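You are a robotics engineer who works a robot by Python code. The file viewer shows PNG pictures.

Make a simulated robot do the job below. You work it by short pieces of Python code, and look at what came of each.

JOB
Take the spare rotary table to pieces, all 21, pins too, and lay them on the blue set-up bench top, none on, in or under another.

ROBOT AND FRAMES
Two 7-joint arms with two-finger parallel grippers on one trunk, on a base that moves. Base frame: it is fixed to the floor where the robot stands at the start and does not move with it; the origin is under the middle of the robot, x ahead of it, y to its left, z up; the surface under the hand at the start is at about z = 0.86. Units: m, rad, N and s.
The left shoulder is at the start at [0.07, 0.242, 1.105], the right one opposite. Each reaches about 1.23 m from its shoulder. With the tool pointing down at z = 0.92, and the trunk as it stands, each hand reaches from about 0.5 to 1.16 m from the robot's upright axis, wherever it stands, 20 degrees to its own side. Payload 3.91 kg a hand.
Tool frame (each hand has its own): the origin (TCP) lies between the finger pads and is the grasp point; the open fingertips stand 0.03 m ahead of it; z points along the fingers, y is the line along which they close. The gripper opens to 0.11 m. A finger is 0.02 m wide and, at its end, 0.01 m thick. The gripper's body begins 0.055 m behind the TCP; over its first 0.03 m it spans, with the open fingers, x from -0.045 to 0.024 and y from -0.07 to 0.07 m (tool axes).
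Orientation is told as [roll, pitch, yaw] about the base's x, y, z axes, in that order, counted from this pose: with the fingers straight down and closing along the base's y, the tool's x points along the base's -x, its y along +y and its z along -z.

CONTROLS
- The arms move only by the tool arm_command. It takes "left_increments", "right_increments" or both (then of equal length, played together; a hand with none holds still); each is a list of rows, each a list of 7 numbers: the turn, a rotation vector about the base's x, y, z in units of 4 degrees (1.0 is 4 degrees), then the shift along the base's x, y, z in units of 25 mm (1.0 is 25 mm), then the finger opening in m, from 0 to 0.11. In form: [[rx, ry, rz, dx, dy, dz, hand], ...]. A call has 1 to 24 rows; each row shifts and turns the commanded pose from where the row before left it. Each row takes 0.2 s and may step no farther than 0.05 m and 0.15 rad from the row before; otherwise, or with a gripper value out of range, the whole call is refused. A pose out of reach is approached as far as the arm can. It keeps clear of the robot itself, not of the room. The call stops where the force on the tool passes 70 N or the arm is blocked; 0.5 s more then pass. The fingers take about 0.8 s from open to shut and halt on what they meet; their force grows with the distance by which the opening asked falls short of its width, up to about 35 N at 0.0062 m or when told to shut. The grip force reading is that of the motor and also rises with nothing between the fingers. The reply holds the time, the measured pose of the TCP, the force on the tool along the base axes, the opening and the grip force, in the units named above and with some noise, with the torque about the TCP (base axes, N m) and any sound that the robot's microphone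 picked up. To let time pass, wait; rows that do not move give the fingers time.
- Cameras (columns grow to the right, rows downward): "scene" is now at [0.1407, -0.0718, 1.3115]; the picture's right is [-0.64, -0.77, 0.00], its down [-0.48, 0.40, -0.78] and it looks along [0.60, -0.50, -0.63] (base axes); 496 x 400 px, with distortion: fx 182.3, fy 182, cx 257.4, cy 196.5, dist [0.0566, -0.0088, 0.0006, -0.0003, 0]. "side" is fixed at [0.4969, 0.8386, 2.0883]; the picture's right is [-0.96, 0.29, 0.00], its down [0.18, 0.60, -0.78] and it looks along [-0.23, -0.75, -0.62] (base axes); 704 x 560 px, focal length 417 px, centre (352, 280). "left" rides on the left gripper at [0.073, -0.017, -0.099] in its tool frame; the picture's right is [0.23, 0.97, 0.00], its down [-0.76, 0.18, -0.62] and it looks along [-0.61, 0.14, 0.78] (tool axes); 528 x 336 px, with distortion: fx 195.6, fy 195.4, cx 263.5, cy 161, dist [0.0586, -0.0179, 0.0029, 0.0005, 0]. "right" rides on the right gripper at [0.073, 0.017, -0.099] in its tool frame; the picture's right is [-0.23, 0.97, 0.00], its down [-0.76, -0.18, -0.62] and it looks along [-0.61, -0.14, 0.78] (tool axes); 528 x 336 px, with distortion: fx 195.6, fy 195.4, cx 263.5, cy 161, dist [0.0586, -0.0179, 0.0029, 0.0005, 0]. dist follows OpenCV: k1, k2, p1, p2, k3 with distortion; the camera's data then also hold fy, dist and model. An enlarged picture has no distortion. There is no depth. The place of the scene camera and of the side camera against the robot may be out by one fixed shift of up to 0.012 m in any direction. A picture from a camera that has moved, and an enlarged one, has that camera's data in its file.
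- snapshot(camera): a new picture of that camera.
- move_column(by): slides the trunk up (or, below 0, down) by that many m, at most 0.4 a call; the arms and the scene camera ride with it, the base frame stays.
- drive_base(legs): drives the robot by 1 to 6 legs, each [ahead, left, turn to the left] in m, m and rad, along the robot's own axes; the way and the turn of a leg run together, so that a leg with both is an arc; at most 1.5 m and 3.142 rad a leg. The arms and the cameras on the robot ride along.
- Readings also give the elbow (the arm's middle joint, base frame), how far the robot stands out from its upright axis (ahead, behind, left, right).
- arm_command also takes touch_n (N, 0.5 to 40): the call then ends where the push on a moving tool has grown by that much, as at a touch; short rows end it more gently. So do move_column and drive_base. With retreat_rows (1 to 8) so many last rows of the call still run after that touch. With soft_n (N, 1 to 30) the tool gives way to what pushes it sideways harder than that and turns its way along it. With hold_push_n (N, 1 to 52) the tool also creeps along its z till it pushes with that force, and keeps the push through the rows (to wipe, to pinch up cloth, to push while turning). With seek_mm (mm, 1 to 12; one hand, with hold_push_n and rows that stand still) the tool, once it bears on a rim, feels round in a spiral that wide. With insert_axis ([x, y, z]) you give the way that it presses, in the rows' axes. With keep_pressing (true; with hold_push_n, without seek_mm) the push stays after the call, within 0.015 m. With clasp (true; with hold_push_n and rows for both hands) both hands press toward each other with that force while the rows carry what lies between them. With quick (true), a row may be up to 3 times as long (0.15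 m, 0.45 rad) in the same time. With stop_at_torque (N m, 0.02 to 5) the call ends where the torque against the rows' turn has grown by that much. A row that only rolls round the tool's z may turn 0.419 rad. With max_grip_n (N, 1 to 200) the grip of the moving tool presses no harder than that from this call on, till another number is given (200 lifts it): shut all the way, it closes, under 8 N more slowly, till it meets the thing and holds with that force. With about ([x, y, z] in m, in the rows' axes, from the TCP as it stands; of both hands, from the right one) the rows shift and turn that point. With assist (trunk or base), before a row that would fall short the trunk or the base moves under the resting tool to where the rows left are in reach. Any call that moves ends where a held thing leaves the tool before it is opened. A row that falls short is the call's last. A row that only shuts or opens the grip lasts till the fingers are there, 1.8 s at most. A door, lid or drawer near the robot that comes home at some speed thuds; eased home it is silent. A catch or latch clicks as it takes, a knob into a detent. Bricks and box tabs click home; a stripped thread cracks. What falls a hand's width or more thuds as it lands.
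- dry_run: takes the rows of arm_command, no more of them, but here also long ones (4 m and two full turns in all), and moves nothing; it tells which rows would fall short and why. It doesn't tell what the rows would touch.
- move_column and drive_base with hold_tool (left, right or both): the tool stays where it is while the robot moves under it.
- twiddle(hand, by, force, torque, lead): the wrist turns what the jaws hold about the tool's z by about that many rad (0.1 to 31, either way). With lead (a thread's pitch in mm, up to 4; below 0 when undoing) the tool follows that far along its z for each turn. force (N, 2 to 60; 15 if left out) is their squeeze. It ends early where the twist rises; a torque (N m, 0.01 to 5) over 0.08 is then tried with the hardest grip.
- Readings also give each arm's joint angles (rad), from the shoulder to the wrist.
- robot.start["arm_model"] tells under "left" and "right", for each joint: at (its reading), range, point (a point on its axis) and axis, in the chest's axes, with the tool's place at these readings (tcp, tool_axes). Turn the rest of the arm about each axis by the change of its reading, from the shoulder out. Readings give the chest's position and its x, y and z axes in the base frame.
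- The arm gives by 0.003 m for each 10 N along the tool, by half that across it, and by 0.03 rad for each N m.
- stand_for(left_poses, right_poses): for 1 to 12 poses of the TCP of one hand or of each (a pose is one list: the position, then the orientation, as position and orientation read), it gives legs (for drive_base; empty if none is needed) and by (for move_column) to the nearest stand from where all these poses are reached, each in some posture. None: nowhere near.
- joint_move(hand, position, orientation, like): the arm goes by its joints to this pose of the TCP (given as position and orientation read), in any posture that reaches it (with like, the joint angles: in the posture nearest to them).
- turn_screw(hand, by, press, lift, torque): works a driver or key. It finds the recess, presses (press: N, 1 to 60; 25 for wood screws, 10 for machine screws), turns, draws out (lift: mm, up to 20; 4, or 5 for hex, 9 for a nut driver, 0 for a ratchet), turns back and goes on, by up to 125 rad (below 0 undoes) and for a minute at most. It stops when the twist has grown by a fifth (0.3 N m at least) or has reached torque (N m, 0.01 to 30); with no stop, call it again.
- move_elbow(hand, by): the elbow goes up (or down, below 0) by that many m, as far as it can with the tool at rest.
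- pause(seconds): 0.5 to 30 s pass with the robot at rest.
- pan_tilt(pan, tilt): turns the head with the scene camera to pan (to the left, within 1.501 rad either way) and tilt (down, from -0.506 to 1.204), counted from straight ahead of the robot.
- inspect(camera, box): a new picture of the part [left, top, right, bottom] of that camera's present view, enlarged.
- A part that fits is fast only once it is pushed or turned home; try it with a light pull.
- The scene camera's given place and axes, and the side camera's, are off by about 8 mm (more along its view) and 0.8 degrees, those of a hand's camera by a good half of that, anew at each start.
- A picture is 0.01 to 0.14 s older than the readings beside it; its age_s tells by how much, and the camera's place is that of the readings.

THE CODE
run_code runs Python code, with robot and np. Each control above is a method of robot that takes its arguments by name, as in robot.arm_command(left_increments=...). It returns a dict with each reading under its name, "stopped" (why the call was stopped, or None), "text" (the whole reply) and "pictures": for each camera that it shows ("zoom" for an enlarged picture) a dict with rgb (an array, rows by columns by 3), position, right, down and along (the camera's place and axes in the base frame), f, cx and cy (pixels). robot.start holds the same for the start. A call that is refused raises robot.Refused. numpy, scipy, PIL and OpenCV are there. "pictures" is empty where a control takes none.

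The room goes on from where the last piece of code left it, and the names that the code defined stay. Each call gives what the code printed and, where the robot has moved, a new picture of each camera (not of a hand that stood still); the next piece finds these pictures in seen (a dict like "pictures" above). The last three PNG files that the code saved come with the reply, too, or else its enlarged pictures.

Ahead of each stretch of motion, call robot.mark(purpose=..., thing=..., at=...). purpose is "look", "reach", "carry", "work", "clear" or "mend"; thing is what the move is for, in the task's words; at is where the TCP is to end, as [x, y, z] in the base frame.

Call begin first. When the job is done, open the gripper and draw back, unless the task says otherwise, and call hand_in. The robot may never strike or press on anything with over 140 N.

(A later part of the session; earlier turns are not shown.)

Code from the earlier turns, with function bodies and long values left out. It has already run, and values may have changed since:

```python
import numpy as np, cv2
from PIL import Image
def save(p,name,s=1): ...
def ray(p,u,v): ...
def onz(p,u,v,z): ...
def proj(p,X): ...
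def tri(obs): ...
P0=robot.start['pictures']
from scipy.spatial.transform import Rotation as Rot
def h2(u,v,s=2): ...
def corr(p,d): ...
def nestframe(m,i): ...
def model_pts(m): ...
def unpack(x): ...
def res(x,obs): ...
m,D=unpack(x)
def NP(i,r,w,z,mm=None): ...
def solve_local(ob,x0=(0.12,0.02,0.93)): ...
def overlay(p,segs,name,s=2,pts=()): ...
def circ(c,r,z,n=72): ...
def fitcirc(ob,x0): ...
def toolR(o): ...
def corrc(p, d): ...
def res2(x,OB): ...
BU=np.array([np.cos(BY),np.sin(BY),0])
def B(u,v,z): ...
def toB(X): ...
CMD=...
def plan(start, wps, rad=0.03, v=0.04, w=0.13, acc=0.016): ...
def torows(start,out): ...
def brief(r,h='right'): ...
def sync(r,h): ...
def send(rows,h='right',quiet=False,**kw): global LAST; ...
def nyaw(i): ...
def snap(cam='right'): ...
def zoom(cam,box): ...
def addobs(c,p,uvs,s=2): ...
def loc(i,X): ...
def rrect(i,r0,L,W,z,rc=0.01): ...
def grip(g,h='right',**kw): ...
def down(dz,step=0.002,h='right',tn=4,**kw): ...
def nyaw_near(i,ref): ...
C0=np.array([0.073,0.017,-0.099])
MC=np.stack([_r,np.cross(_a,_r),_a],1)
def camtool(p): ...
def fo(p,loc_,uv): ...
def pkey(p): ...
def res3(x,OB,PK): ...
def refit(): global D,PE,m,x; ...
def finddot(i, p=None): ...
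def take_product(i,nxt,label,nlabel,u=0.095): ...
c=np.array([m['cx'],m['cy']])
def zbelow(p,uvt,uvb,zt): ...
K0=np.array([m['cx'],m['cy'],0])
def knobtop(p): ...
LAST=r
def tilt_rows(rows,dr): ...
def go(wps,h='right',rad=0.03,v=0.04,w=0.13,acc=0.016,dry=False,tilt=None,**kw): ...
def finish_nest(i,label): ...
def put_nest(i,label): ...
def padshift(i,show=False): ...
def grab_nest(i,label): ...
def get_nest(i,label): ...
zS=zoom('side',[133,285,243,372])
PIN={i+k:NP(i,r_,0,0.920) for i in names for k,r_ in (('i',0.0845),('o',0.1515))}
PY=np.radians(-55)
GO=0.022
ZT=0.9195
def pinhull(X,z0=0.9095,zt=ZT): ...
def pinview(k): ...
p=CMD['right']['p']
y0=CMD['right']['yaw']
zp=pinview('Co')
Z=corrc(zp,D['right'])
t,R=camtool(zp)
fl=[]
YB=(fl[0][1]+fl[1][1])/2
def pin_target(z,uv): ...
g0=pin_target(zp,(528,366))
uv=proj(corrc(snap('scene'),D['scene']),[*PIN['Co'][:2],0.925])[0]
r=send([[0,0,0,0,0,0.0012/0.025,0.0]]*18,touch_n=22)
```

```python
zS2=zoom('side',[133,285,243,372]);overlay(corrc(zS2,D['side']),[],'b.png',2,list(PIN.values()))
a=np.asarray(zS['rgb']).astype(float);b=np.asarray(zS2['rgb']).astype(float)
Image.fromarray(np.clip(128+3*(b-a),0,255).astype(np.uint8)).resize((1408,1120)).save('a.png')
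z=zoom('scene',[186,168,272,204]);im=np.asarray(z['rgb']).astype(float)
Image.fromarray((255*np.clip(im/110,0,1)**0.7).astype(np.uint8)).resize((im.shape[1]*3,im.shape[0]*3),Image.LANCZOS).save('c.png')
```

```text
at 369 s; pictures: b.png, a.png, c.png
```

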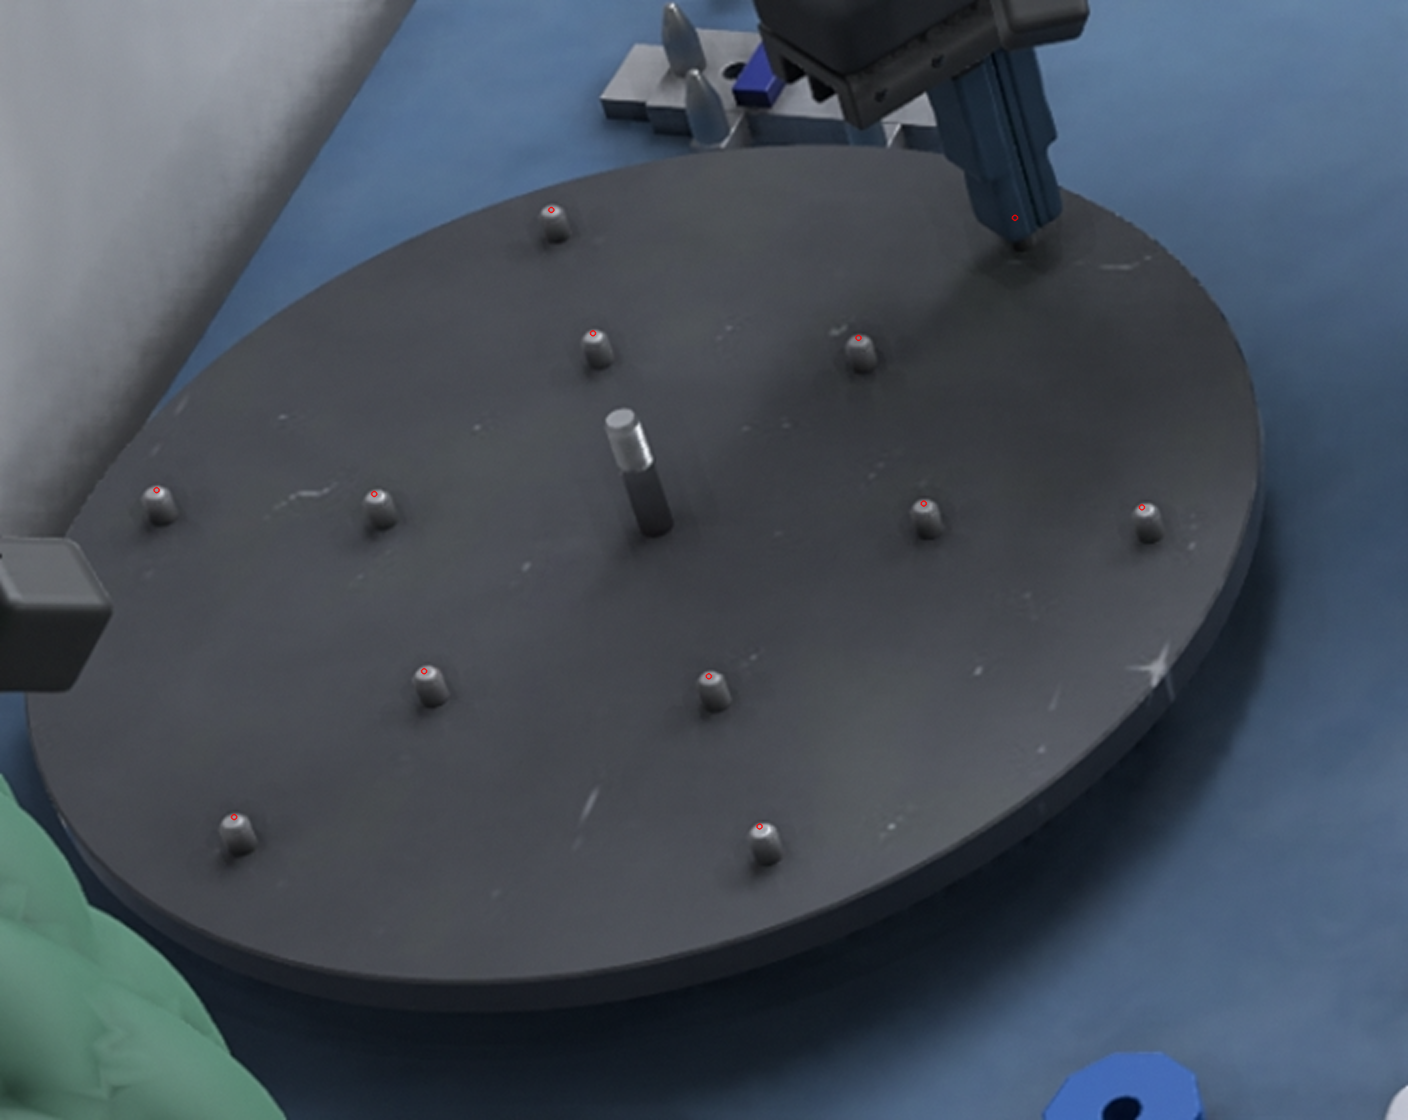

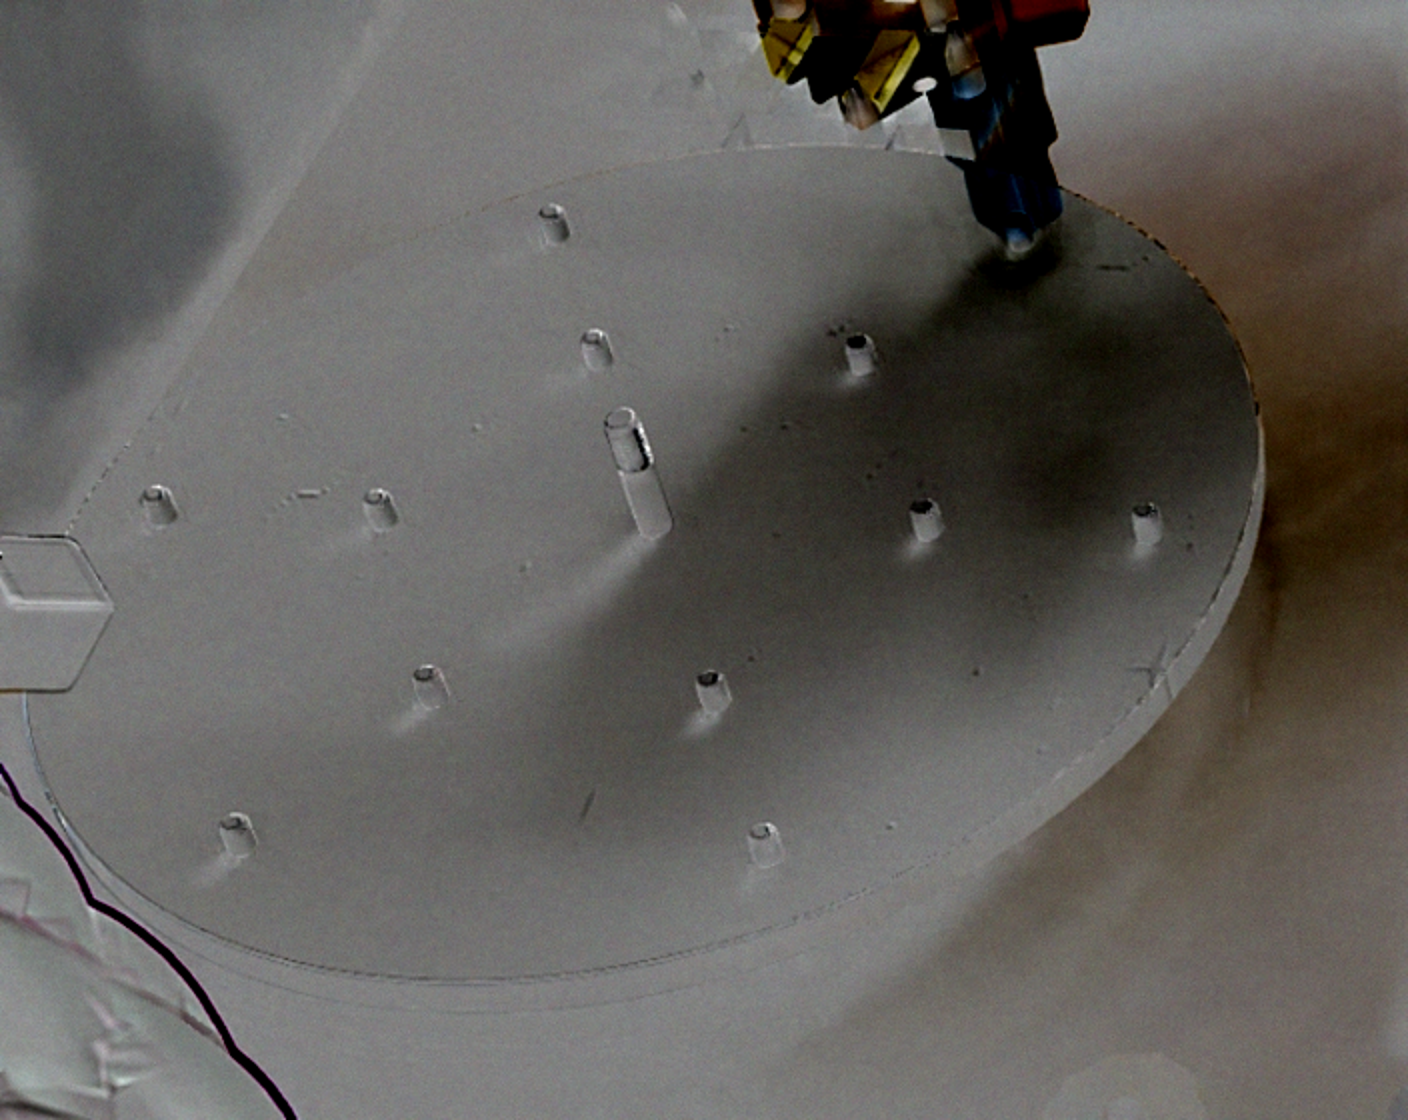

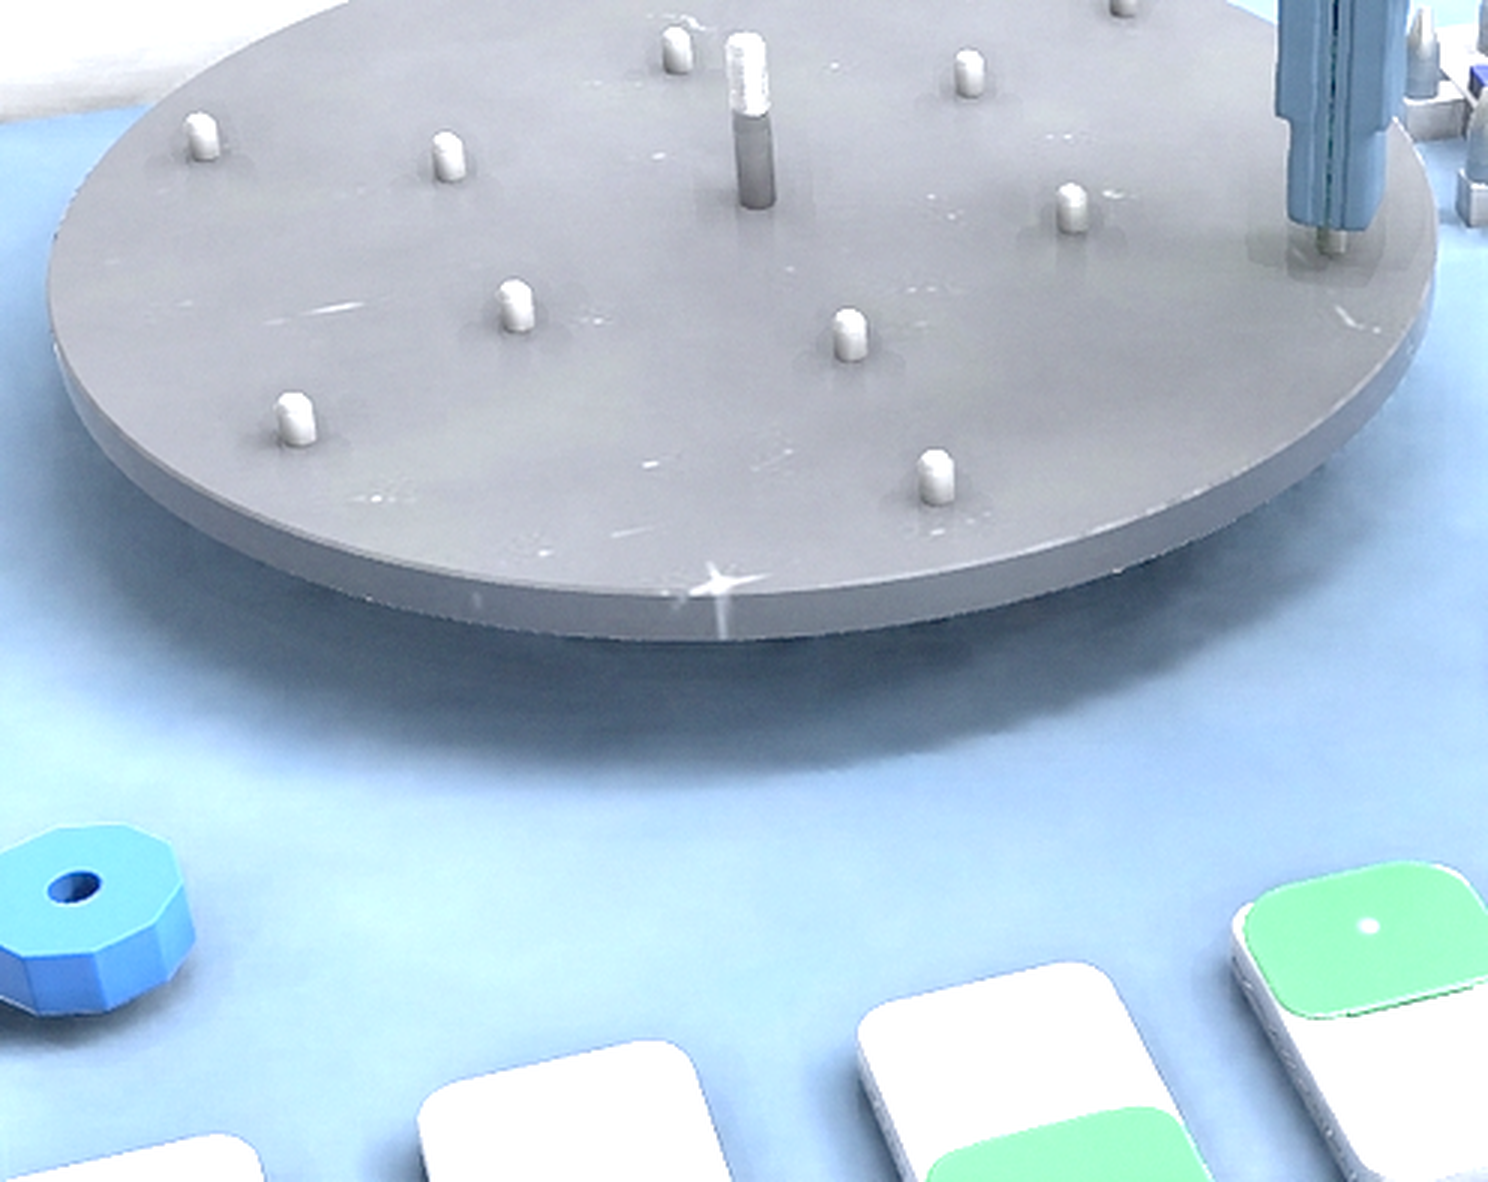

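```python
def enh(z,name,s=2,g=0.8):
    im=np.asarray(z['rgb']).astype(float);lo,hi=np.percentile(im,[0.2,99.8])
    Image.fromarray((255*np.clip((im-lo)/(hi-lo),0,1)**g).astype(np.uint8)).resize((im.shape[1]*s,im.shape[0]*s),Image.LANCZOS).save(name)
enh(zoom('right',[335,80,395,118]),'a.png');enh(zoom('right',[395,145,455,183]),'b.png');enh(zp,'c.png')
```

```text
at 369 s; pictures: a.png, b.png, c.png
```

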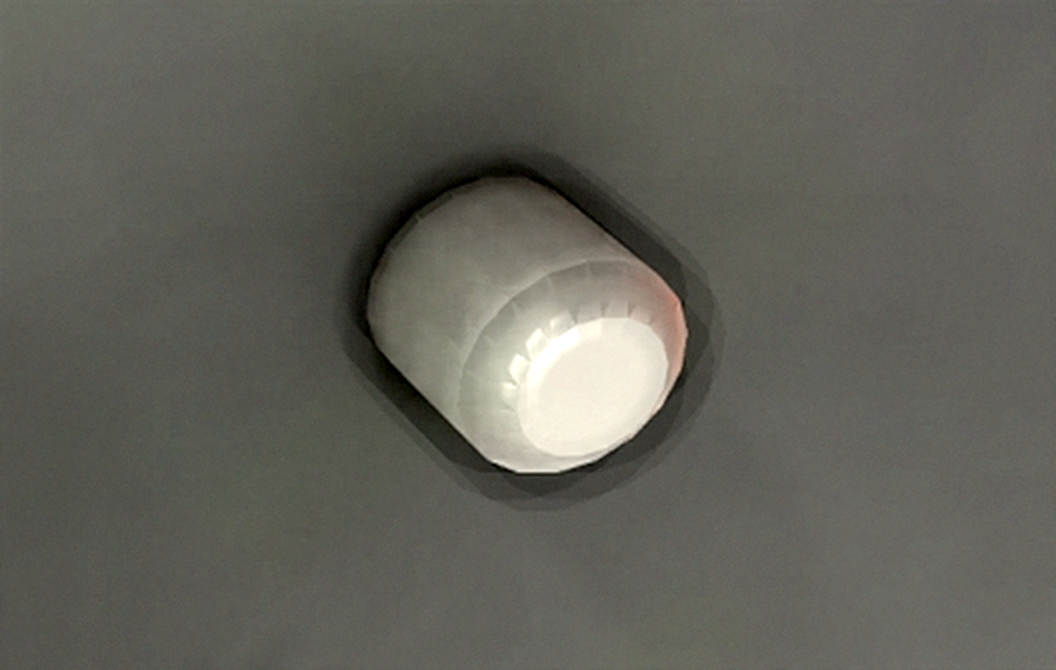

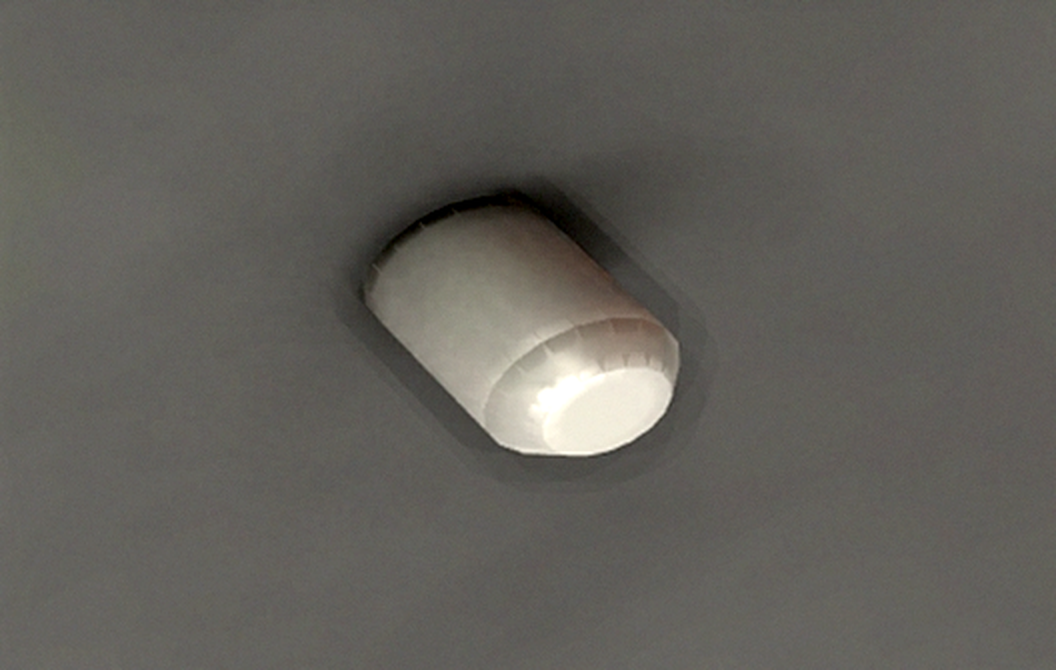

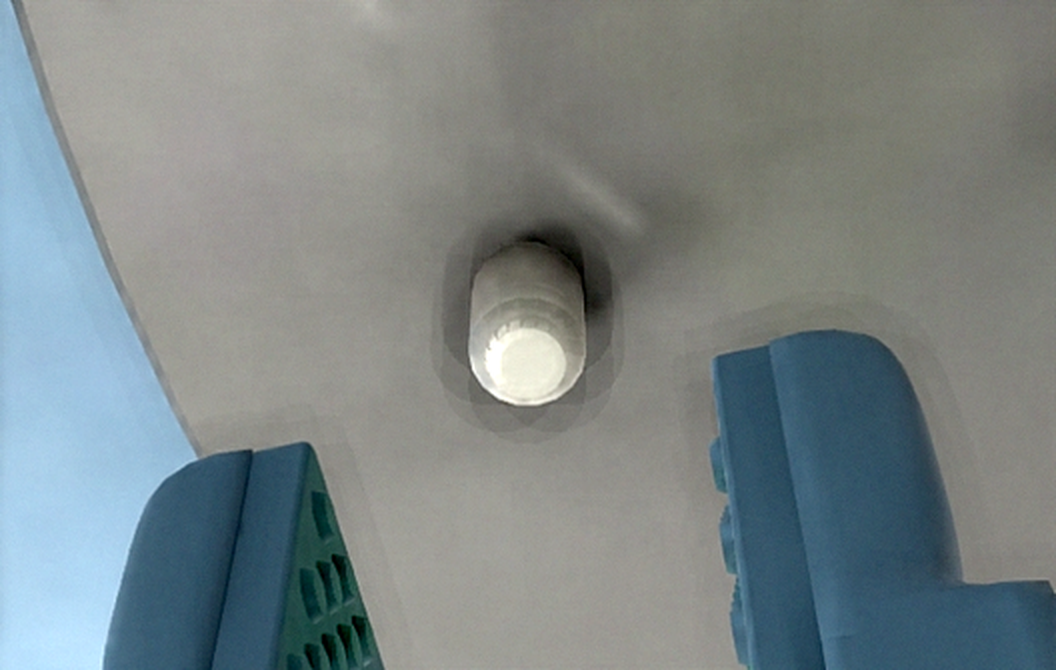

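```python
R0=np.diag([-1,1,-1.])
def Rz(a): return Rot.from_rotvec([0,0,a]).as_matrix()
MCL=np.diag([1,-1,1.])@MC@np.diag([-1,1,1.]);C0L=C0*[1,-1,1]
def rows6(p0,Ra,p1,Rb,g,n=None,v=0.04,w=0.12):
    rv=Rot.from_matrix(Rb@Ra.T).as_rotvec();L=max(np.linalg.norm(p1-p0)/v,np.linalg.norm(rv)/w)
    n=1
    while True:
        k=np.arange(n);sp=np.minimum(1,np.minimum(0.4*(k+0.7),0.4*(n-k-0.4)))
        if sp.sum()>=L: break
        n+=1
    sp/=sp.sum()
    return [[*map(float,np.degrees(rv)*s/4),*map(float,(p1-p0)*s/0.025),g] for s in sp]
pl=np.array(LAST['left_position']);tgt=np.array([m['cx'],m['cy'],0.88])
for psi in (0,-20,-40):
  for th in (30,40,50):
    cam=B(0.30,-0.15,0.888);d=tgt-cam;d[2]=0;d/=np.linalg.norm(d);ax=np.cross([0,0,-1.],d)
    R=Rot.from_rotvec(ax*np.radians(th)).as_matrix()@Rz(np.radians(psi))@R0
    t=cam-R@C0L;Bc=R@MCL
    pc_=dict(P0['left']);pc_.update(position=cam,right=Bc[:,0],down=Bc[:,1],along=Bc[:,2])
    ext=[t+R@np.array(q) for q in [(x_,y_,z_) for x_ in(-.045,.024) for y_ in(-.07,.07) for z_ in(-.055,-.085)]+[(0,.065,.03),(0,-.065,.03)]]
    print(psi,th,'tcp',toB(t),round(t[2],3),'maxv',round(max(toB(e)[1] for e in ext),3),'px',proj(pc_,[tgt,tgt+0.15*BU,tgt-0.15*BU]).round().tolist(),robot.dry_run(left_increments=rows6(pl,R0,t,R,0.11))['text'][:90])
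```

```text
0 30 tcp [ 0.3759 -0.1399] 0.79 maxv -0.073 px [[2698.0, 1781.0], [-75.0, 50.0], [3010645246.0, 3523471558.0]] every row is in reach
0 40 tcp [ 0.38   -0.1238] 0.797 maxv -0.059 px [[36.0, -27.0], [-36.0, 27.0], [35135.0, 51302.0]] every row is in reach
0 50 tcp [ 0.3837 -0.1091] 0.806 maxv -0.048 px [[25.0, -95.0], [50.0, 35.0], [1024.0, 1629.0]] every row is in reach
-20 30 tcp [ 0.3852 -0.1193] 0.803 maxv -0.048 px [[-84.0, 39.0], [-23.0, 140.0], [13802.0, 9511.0]] every row is in reach
-20 40 tcp [ 0.3887 -0.1057] 0.813 maxv -0.036 px [[-25.0, 11.0], [51.0, 118.0], [713.0, 571.0]] every row is in reach
-20 50 tcp [ 0.3917 -0.0941] 0.826 maxv -0.029 px [[56.0, 5.0], [109.0, 104.0], [70.0, -68.0]] every row is in reach
-40 30 tcp [ 0.3858 -0.0966] 0.816 maxv -0.028 px [[-10.0, 135.0], [84.0, 200.0], [-11.0, 62.0]] every row is in reach
-40 40 tcp [ 0.3886 -0.0855] 0.83 maxv -0.018 px [[54.0, 103.0], [126.0, 168.0], [-59.0, -16.0]] every row is in reach
-40 50 tcp [ 0.3908 -0.0769] 0.845 maxv -0.012 px [[106.0, 79.0], [162.0, 144.0], [-0.0, -49.0]] every row is in reach
at 369 s; pictures: scene, side
```

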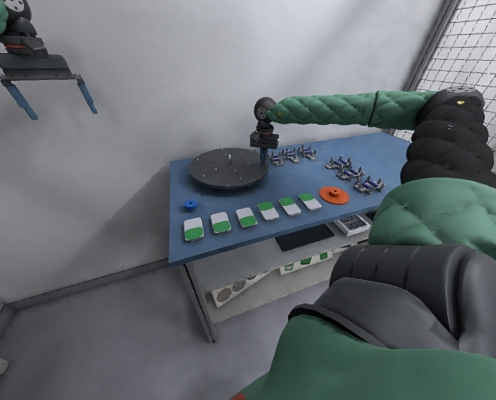

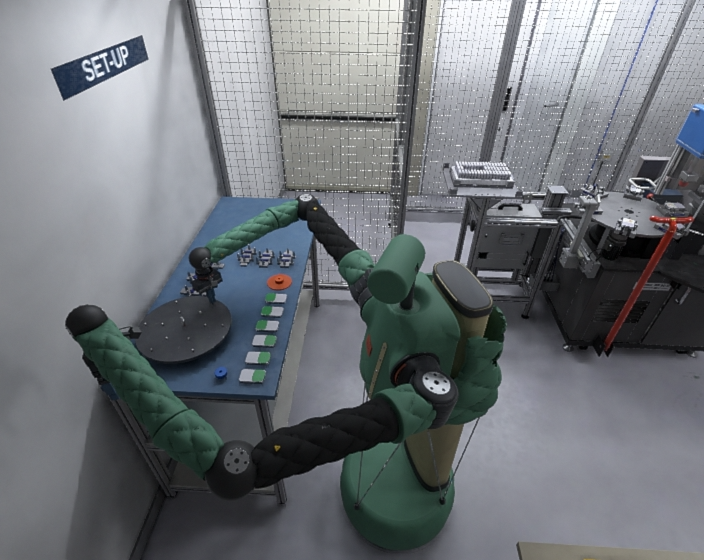

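```python
cam=B(0.30,-0.19,0.889);d=tgt-cam;d[2]=0;d/=np.linalg.norm(d);ax=np.cross([0,0,-1.],d)
RL=Rot.from_rotvec(ax*np.radians(50)).as_matrix()@Rz(np.radians(-45))@R0;tL=cam-RL@C0L
rowsL=rows6(pl,R0,tL,RL,0.04);print(len(rowsL),tL,toB(tL))
t=robot.dry_run(left_increments=rowsL)['text'];print(t);assert 'every row' in t
robot.mark(purpose='clear',thing='dowel on the dial',at=[*map(float,CMD['right']['p'][:2]),0.99])
r=go([(CMD['right']['p']+[0,0,0.04],CMD['right']['yaw'],0.025)],v=0.025)
robot.mark(purpose='look',thing='underside of the dial',at=list(map(float,tL)))
r=robot.arm_command(left_increments=rowsL);LAST=r;brief(r,'left');print(r['left_elbow'],r['left_joint angles'])
full=snap('left');uv=proj(full,tgt)[0];print(uv)
zU=zoom('left',[max(0,uv[0]-100),max(0,uv[1]-75),uv[0]+110,uv[1]+75]);enh(zU,'a.png',2,0.6)
```

```text
12 [ 0.8898 -0.1007  0.8497] [ 0.388  -0.1117]
left hand would fall short: row 11, 12 (row 11: joint 7 at its end (1 is at the shoulder); short by 0.022 m and 0.07 rad; another posture of the arm reaches the last pose; with assist the robot looks for a place from which the rows are in reach)
Traceback (most recent call last):
  File "code50", line 5, in <module>
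    t=robot.dry_run(left_increments=rowsL)['text'];print(t);assert 'every row' in t
                                                                   ^^^^^^^^^^^^^^^^
AssertionError
at 369 s; pictures: scene, side
```

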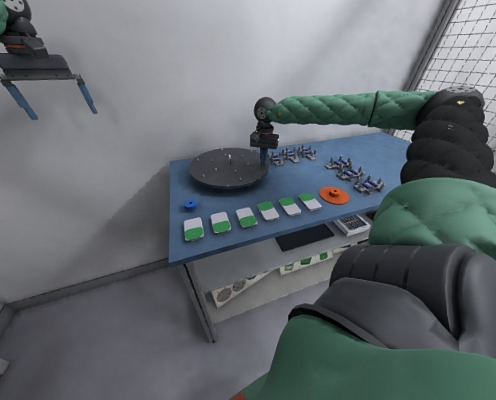

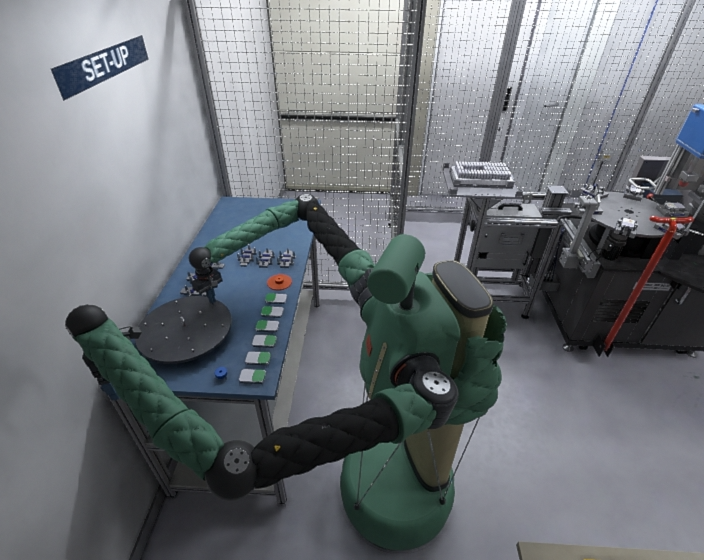

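```python
RL=Rot.from_rotvec(ax*np.radians(55)).as_matrix()@Rz(np.radians(-34))@R0;tL=cam-RL@C0L
rowsL=rows6(pl,R0,tL,RL,0.04);print(len(rowsL),tL,toB(tL))
Bc=RL@MCL;pc_.update(position=cam,right=Bc[:,0],down=Bc[:,1],along=Bc[:,2]);print(proj(pc_,[tgt,tgt+0.15*BU,tgt-0.15*BU]))
t=robot.dry_run(left_increments=rowsL)['text'];print(t);assert 'every row' in t
robot.mark(purpose='clear',thing='dowel on the dial',at=[*map(float,CMD['right']['p'][:2]),0.99])
r=go([(CMD['right']['p']+[0,0,0.04],CMD['right']['yaw'],0.025)],v=0.025)
robot.mark(purpose='look',thing='underside of the dial',at=list(map(float,tL)))
r=robot.arm_command(left_increments=rowsL);LAST=r;brief(r,'left');print(r['left_elbow'],r['left_joint angles'])
full=snap('left');uv=proj(full,tgt)[0];print(uv)
zU=zoom('left',[max(0,uv[0]-100),max(0,uv[1]-75),uv[0]+110,uv[1]+75]);enh(zU,'a.png',2,0.6)
```

```text
12 [ 0.8952 -0.0966  0.8471] [ 0.3916 -0.1174]
[[114.419   48.183 ]
 [160.2358 119.346 ]
 [ 33.1602 -84.4278]]
every row is in reach
t 369.9 pos [0.6643, -0.5673, 0.9897] ori [-0.001, 0.008, -0.957] F [-0.5, 0.2, 0.3] T [-0.02, 0.01, -0.02] w 0.0251 gf 0.0 stop None []
t 373.3 pos [0.8932, -0.0961, 0.8488] ori [-0.903, -0.377, -0.405] F [0.6, 0.5, -0.4] T [0.02, -0.01, -0.01] w 0.0399 gf 0.1 stop None []
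[0.5244, 0.3609, 0.8322] [0.984, 0.269, -0.829, 1.332, -1.52, 1.304, -2.988]
[115.9011  49.9542]
at 373 s; pictures: scene, right, left, side, a.png
```

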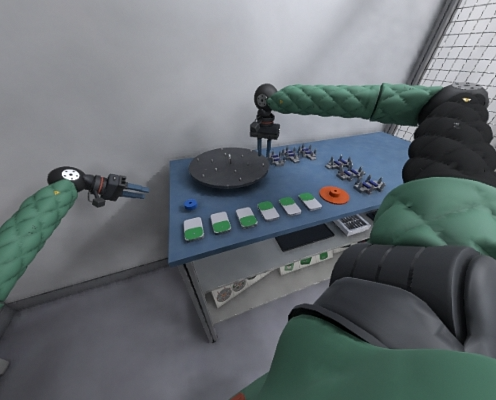

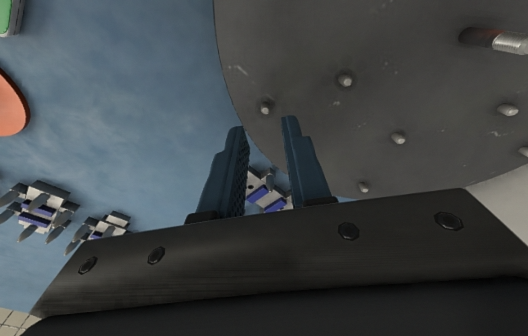

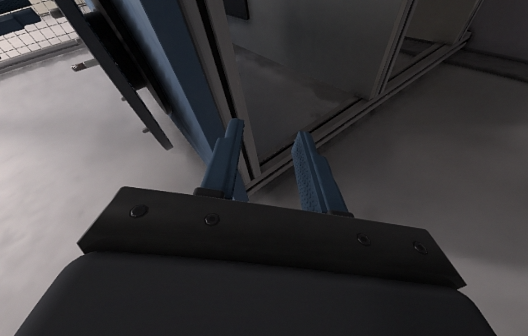

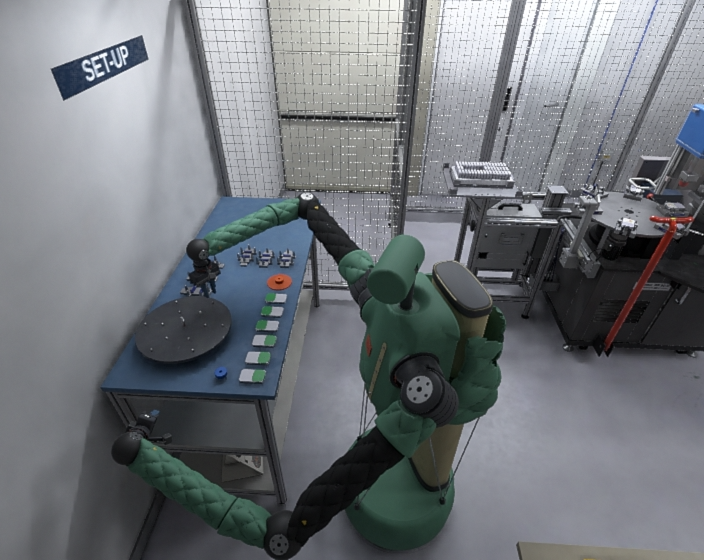

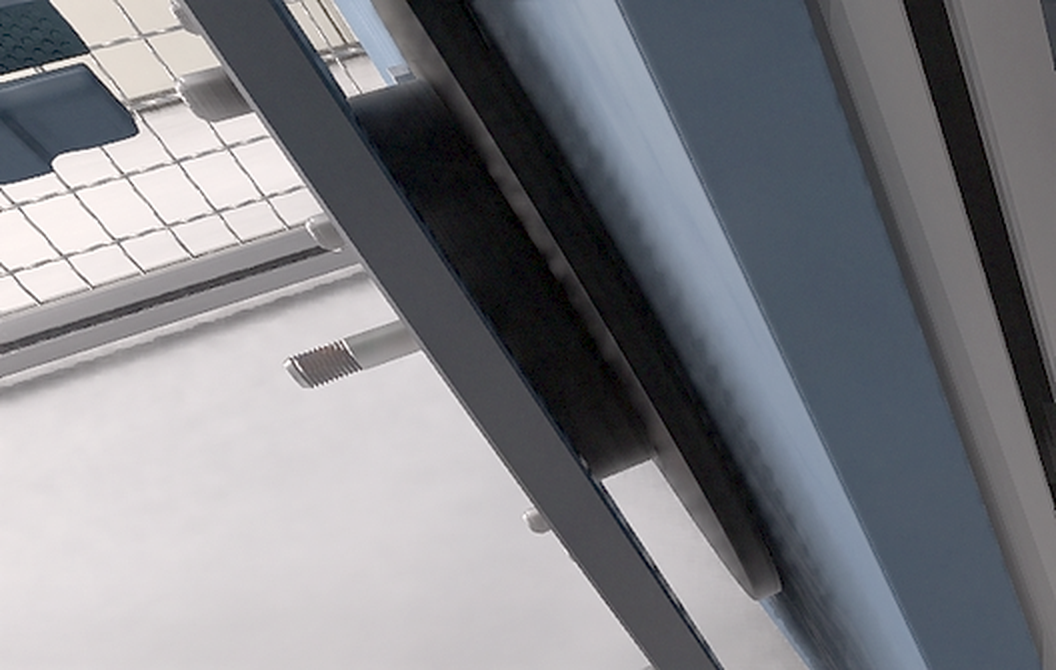

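```python
def rectify(zs,pos,tgt,f,W,H):
    a=tgt-pos;a[2]=0;a/=np.linalg.norm(a);dn=np.array([0,0,-1.]);rt=np.cross(dn,a)
    uu,vv=np.meshgrid(np.arange(W)-W/2,np.arange(H)-H/2);d=uu[...,None]*rt+vv[...,None]*dn+f*a
    out=np.zeros((H,W,3),np.float32)
    for z in zs:
        x=d@z['right'];y=d@z['down'];w=d@z['along'];mx=(z['cx']+z['f']*x/w).astype(np.float32);my=(z['cy']+z['f']*y/w).astype(np.float32)
        im=np.asarray(z['rgb']).astype(np.float32);o=cv2.remap(im,mx,my,cv2.INTER_CUBIC)
        ok=(mx>1)&(my>1)&(mx<im.shape[1]-2)&(my<im.shape[0]-2);out[ok]=o[ok]
    return out,dict(position=pos,right=rt,down=dn,along=a,f=f,cx=W/2,cy=H/2,rgb=out)
zs=[zU]+[zoom('left',b) for b in ([50,0,138,56],[70,30,158,86],[90,65,178,121])]
out,VP=rectify(zs,np.array(full['position']),tgt.copy(),2000,1500,500)
Image.fromarray((255*np.clip(out/200,0,1)**0.5).astype(np.uint8)).save('a.png')
Image.fromarray((255*np.clip(cv2.GaussianBlur(out,(0,0),1.5)/45,0,1)**0.8).astype(np.uint8)).save('b.png')
print(np.linalg.norm((tgt-full['position'])[:2]),full['position'])
```

```text
0.4710486872891753 [0.8306 0.0034 0.8906]
at 373 s; pictures: a.png, b.png
```

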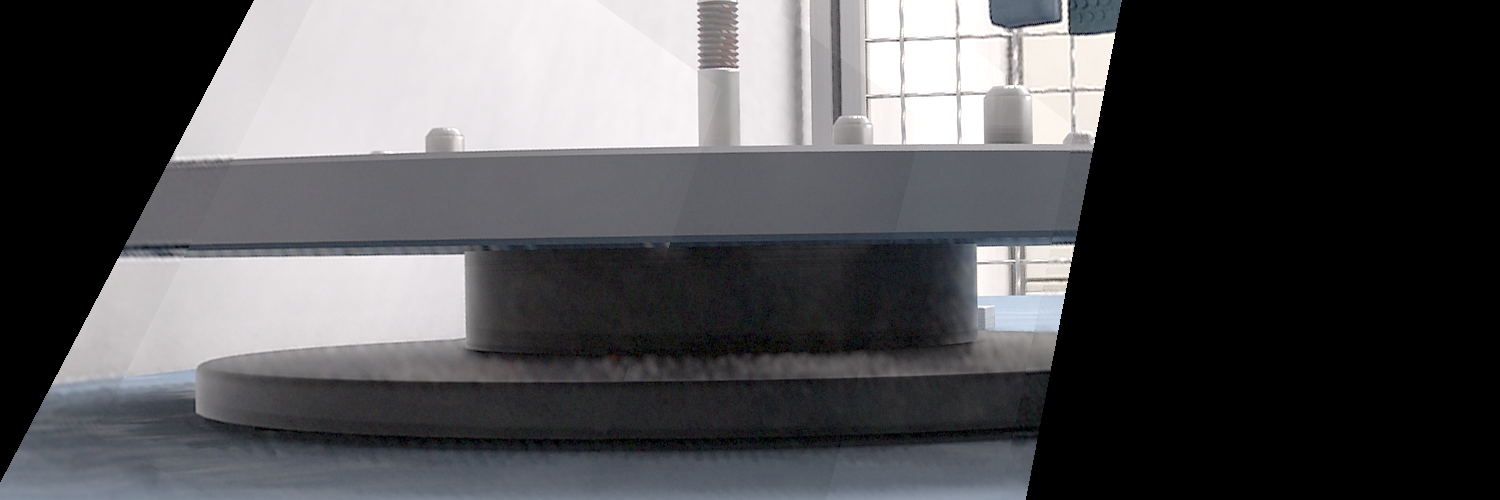

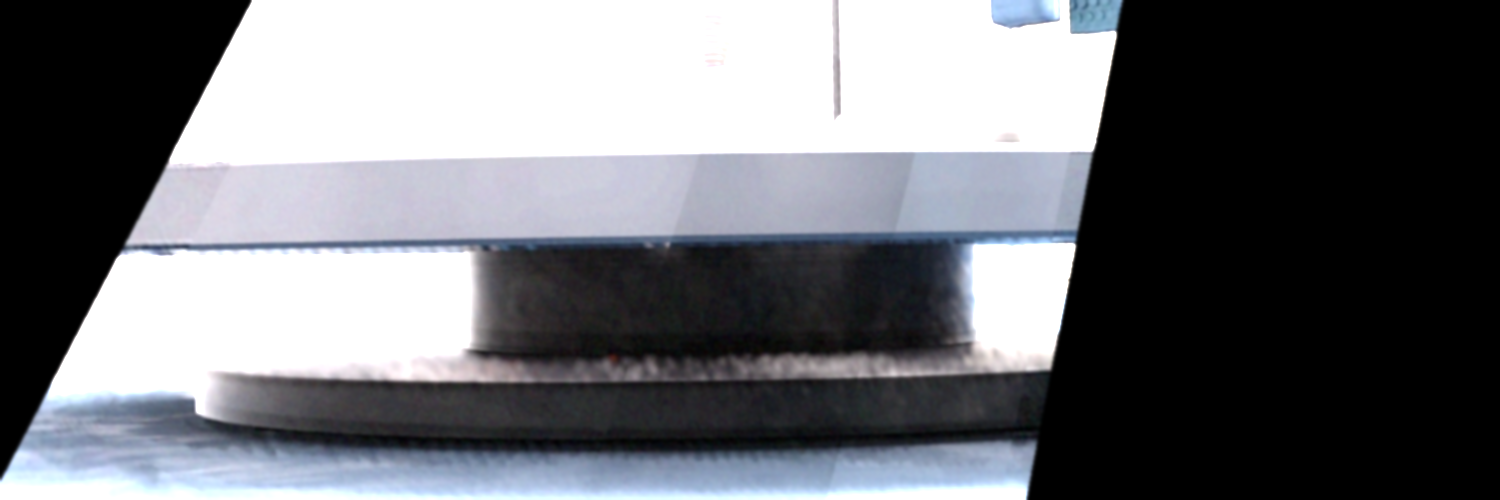

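```python
enh(zoom('right',[440,8,528,64]),'a.png',2,0.7)
acc=[]
for k in range(6):
    zs=[zoom('left',b) for b in ([60,0,148,56],[80,45,168,101])]
    out,VP=rectify(zs,np.array(full['position']),tgt.copy(),4000,1500,600);acc.append(out)
out=np.mean(acc,0)
Image.fromarray((255*np.clip(out/70,0,1)**0.6).astype(np.uint8)).save('b.png')
```

```text
at 373 s; pictures: a.png, b.png
```

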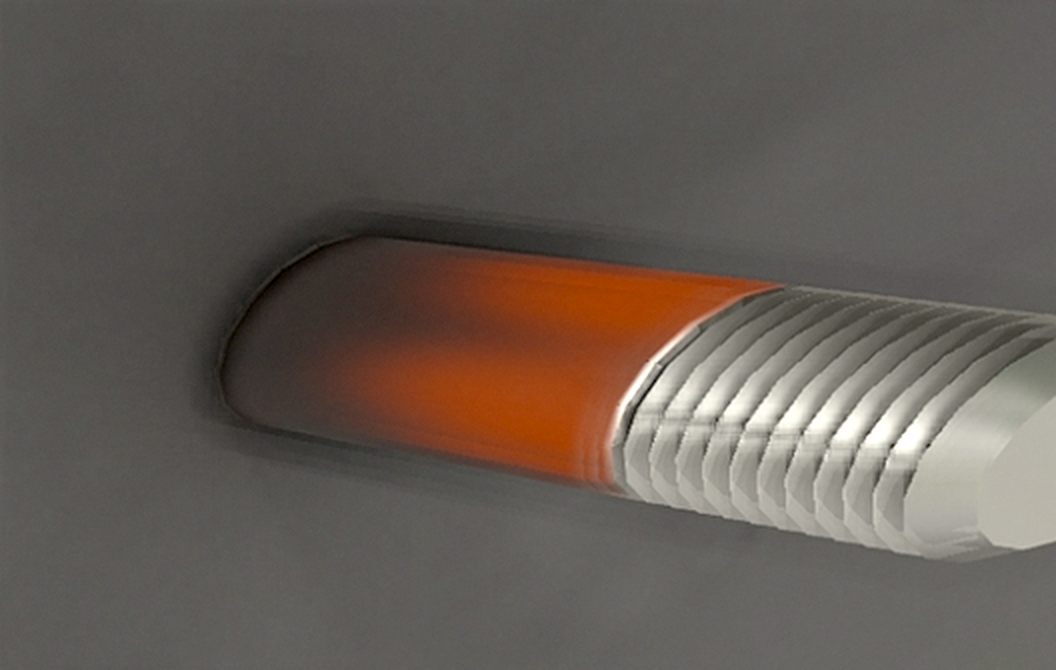

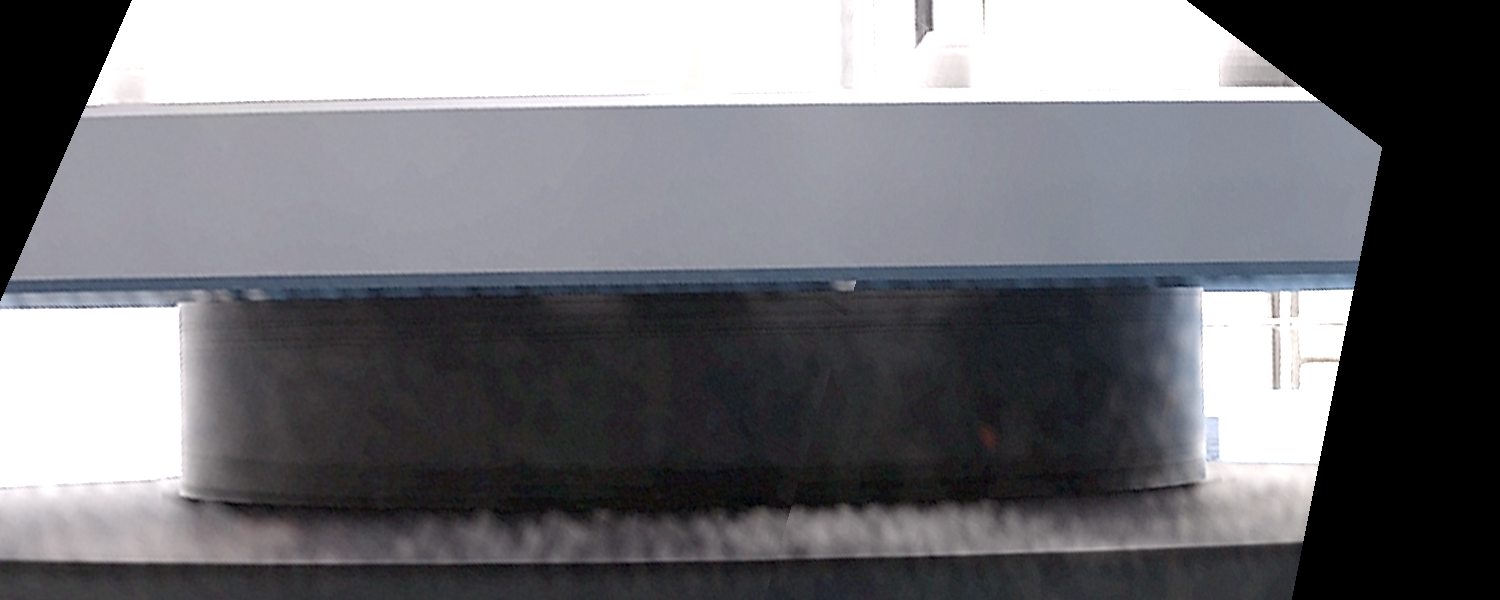

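```python
SY=np.radians(-80)
robot.mark(purpose='reach',thing='dial plate, by its centre stud',at=[float(m['cx']),float(m['cy']),0.943])
r=go([(K0+[0,0,1.005],SY,0.028)],tilt=(0,-0.004))
full_r=snap();uv=proj(corrc(full_r,D['right']),K0+[0,0,0.935])[0]
zq=zoom('right',[uv[0]-66,uv[1]-42,uv[0]+66,uv[1]+42]);overlay(corrc(zq,D['right']),[circ(c,0.005,0.9095),circ(c,0.004,0.954)],'a.png',2)
def gapview(name=None):
    zs=[zoom('left',b) for b in ([16,0,226,125],[60,0,148,56],[80,45,168,101])]
    out,VP=rectify(zs,np.array(zs[0]['position']),tgt.copy(),2000,1300,600)
    if name: Image.fromarray((255*np.clip(out/200,0,1)**0.5).astype(np.uint8)).save(name)
    return out
g_0=gapview('b.png')
```

```text
t 375.6 pos [0.7792, -0.4643, 1.0037] ori [-0.001, 0.001, -1.397] F [-0.6, -0.7, 0.3] T [0.0, 0.0, 0.03] w 0.0279 gf 0.1 stop None []
at 376 s; pictures: scene, right, side, a.png, b.png
```

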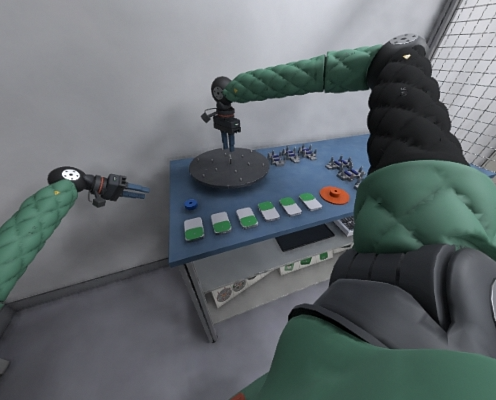

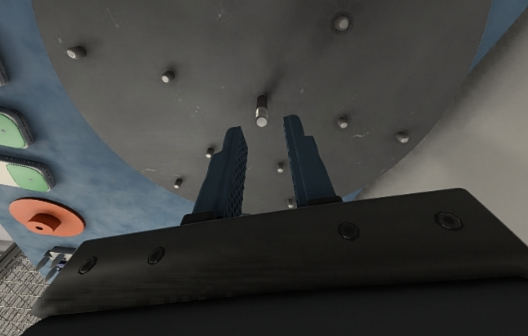

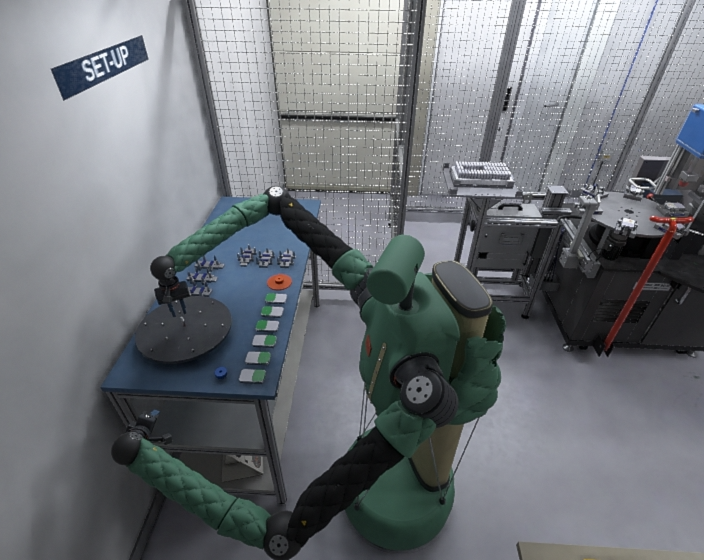

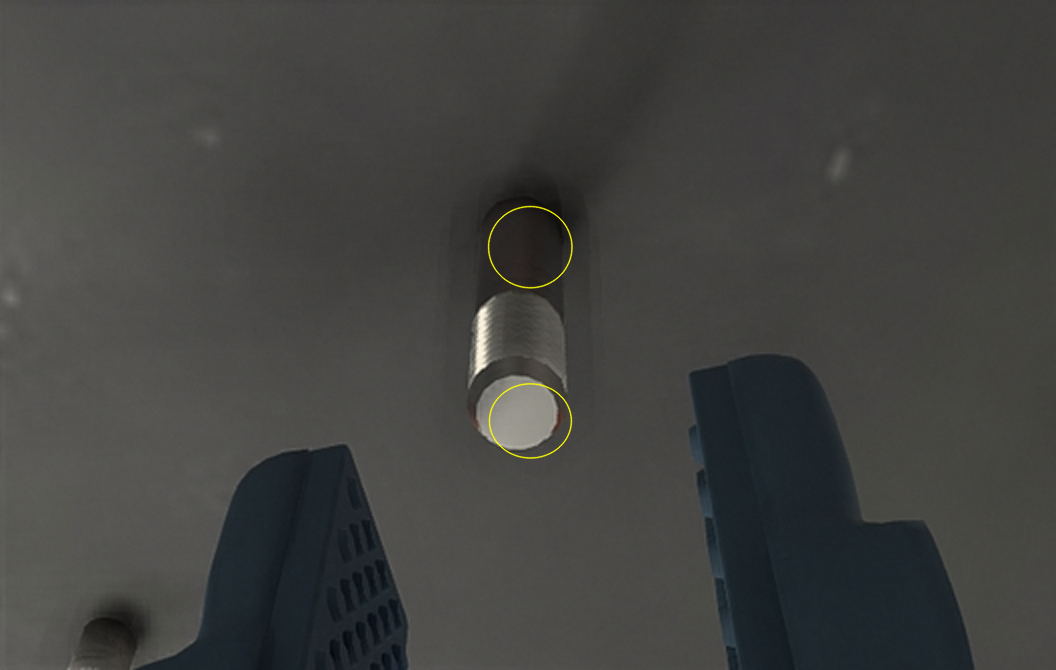

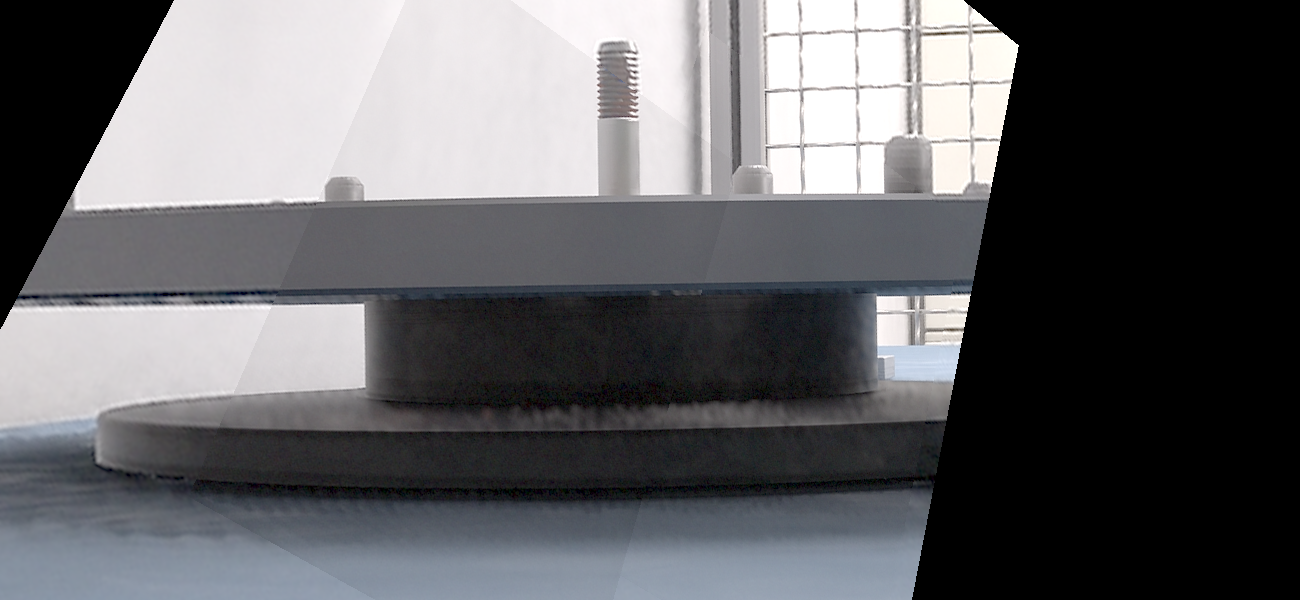

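```python
Z=corrc(zq,D['right']);t,R=camtool(zq);X=onz(Z,*h2(517,412),0.954)
g0=CMD['right']['p']+(X-t)-R[:,1]*YB;g0[2]=0.9435;print(X,g0)
r=go([(g0,SY,0.028)],v=0.02)
r=grip(0.0,max_grip_n=200);z0=r['right_position'][2]
robot.mark(purpose='work',thing='dial plate',at=[float(m['cx']),float(m['cy']),0.955])
for k in range(4):
    r=send([[0,0,0,0,0,0.0017/0.025,0.0]]*2+[[0,0,0,0,0,0,0.0]]*2)
    if r['stopped'] or r['right_force'][2]<-38 or r['right_position'][2]-z0>0.005: break
g_1=gapview('b.png')
Image.fromarray(np.clip(128+4*(g_1-g_0),0,255).astype(np.uint8)).save('a.png')
```

```text
[ 0.7765 -0.4636  0.954 ] [ 0.7752 -0.4655  0.9435]
t 377.1 pos [0.7773, -0.4656, 0.943] ori [-0.001, 0.001, -1.397] F [-0.8, -0.3, 0.6] T [0.0, -0.07, 0.02] w 0.0279 gf 0.1 stop None []
t 377.6 pos [0.7769, -0.4664, 0.9427] ori [-0.003, 0.003, -1.397] F [-1.5, -2.0, 1.1] T [0.05, 0.01, 0.0] w 0.0098 gf 35.8 stop None []
t 378.5 pos [0.7769, -0.4664, 0.9427] ori [-0.002, 0.0, -1.4] F [1.1, -0.7, -5.2] T [-0.03, -0.05, -0.05] w 0.0096 gf 34.8 stop None []
t 379.4 pos [0.7769, -0.4664, 0.9428] ori [0.001, 0.0, -1.398] F [0.7, -1.2, -17.2] T [0.1, 0.0, 0.04] w 0.0096 gf 35.0 stop None []
t 380.3 pos [0.7781, -0.4657, 0.9447] ori [0.001, 0.0, -1.398] F [1.7, -0.9, -26.3] T [-0.04, 0.01, -0.05] w 0.0097 gf 35.3 stop None []
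t 381.2 pos [0.7783, -0.4657, 0.9493] ori [0.001, -0.002, -1.398] F [-1.7, -2.3, -24.8] T [-0.06, -0.09, -0.04] w 0.0097 gf 35.2 stop None []
at 381 s; pictures: scene, right, side, b.png, a.png
```

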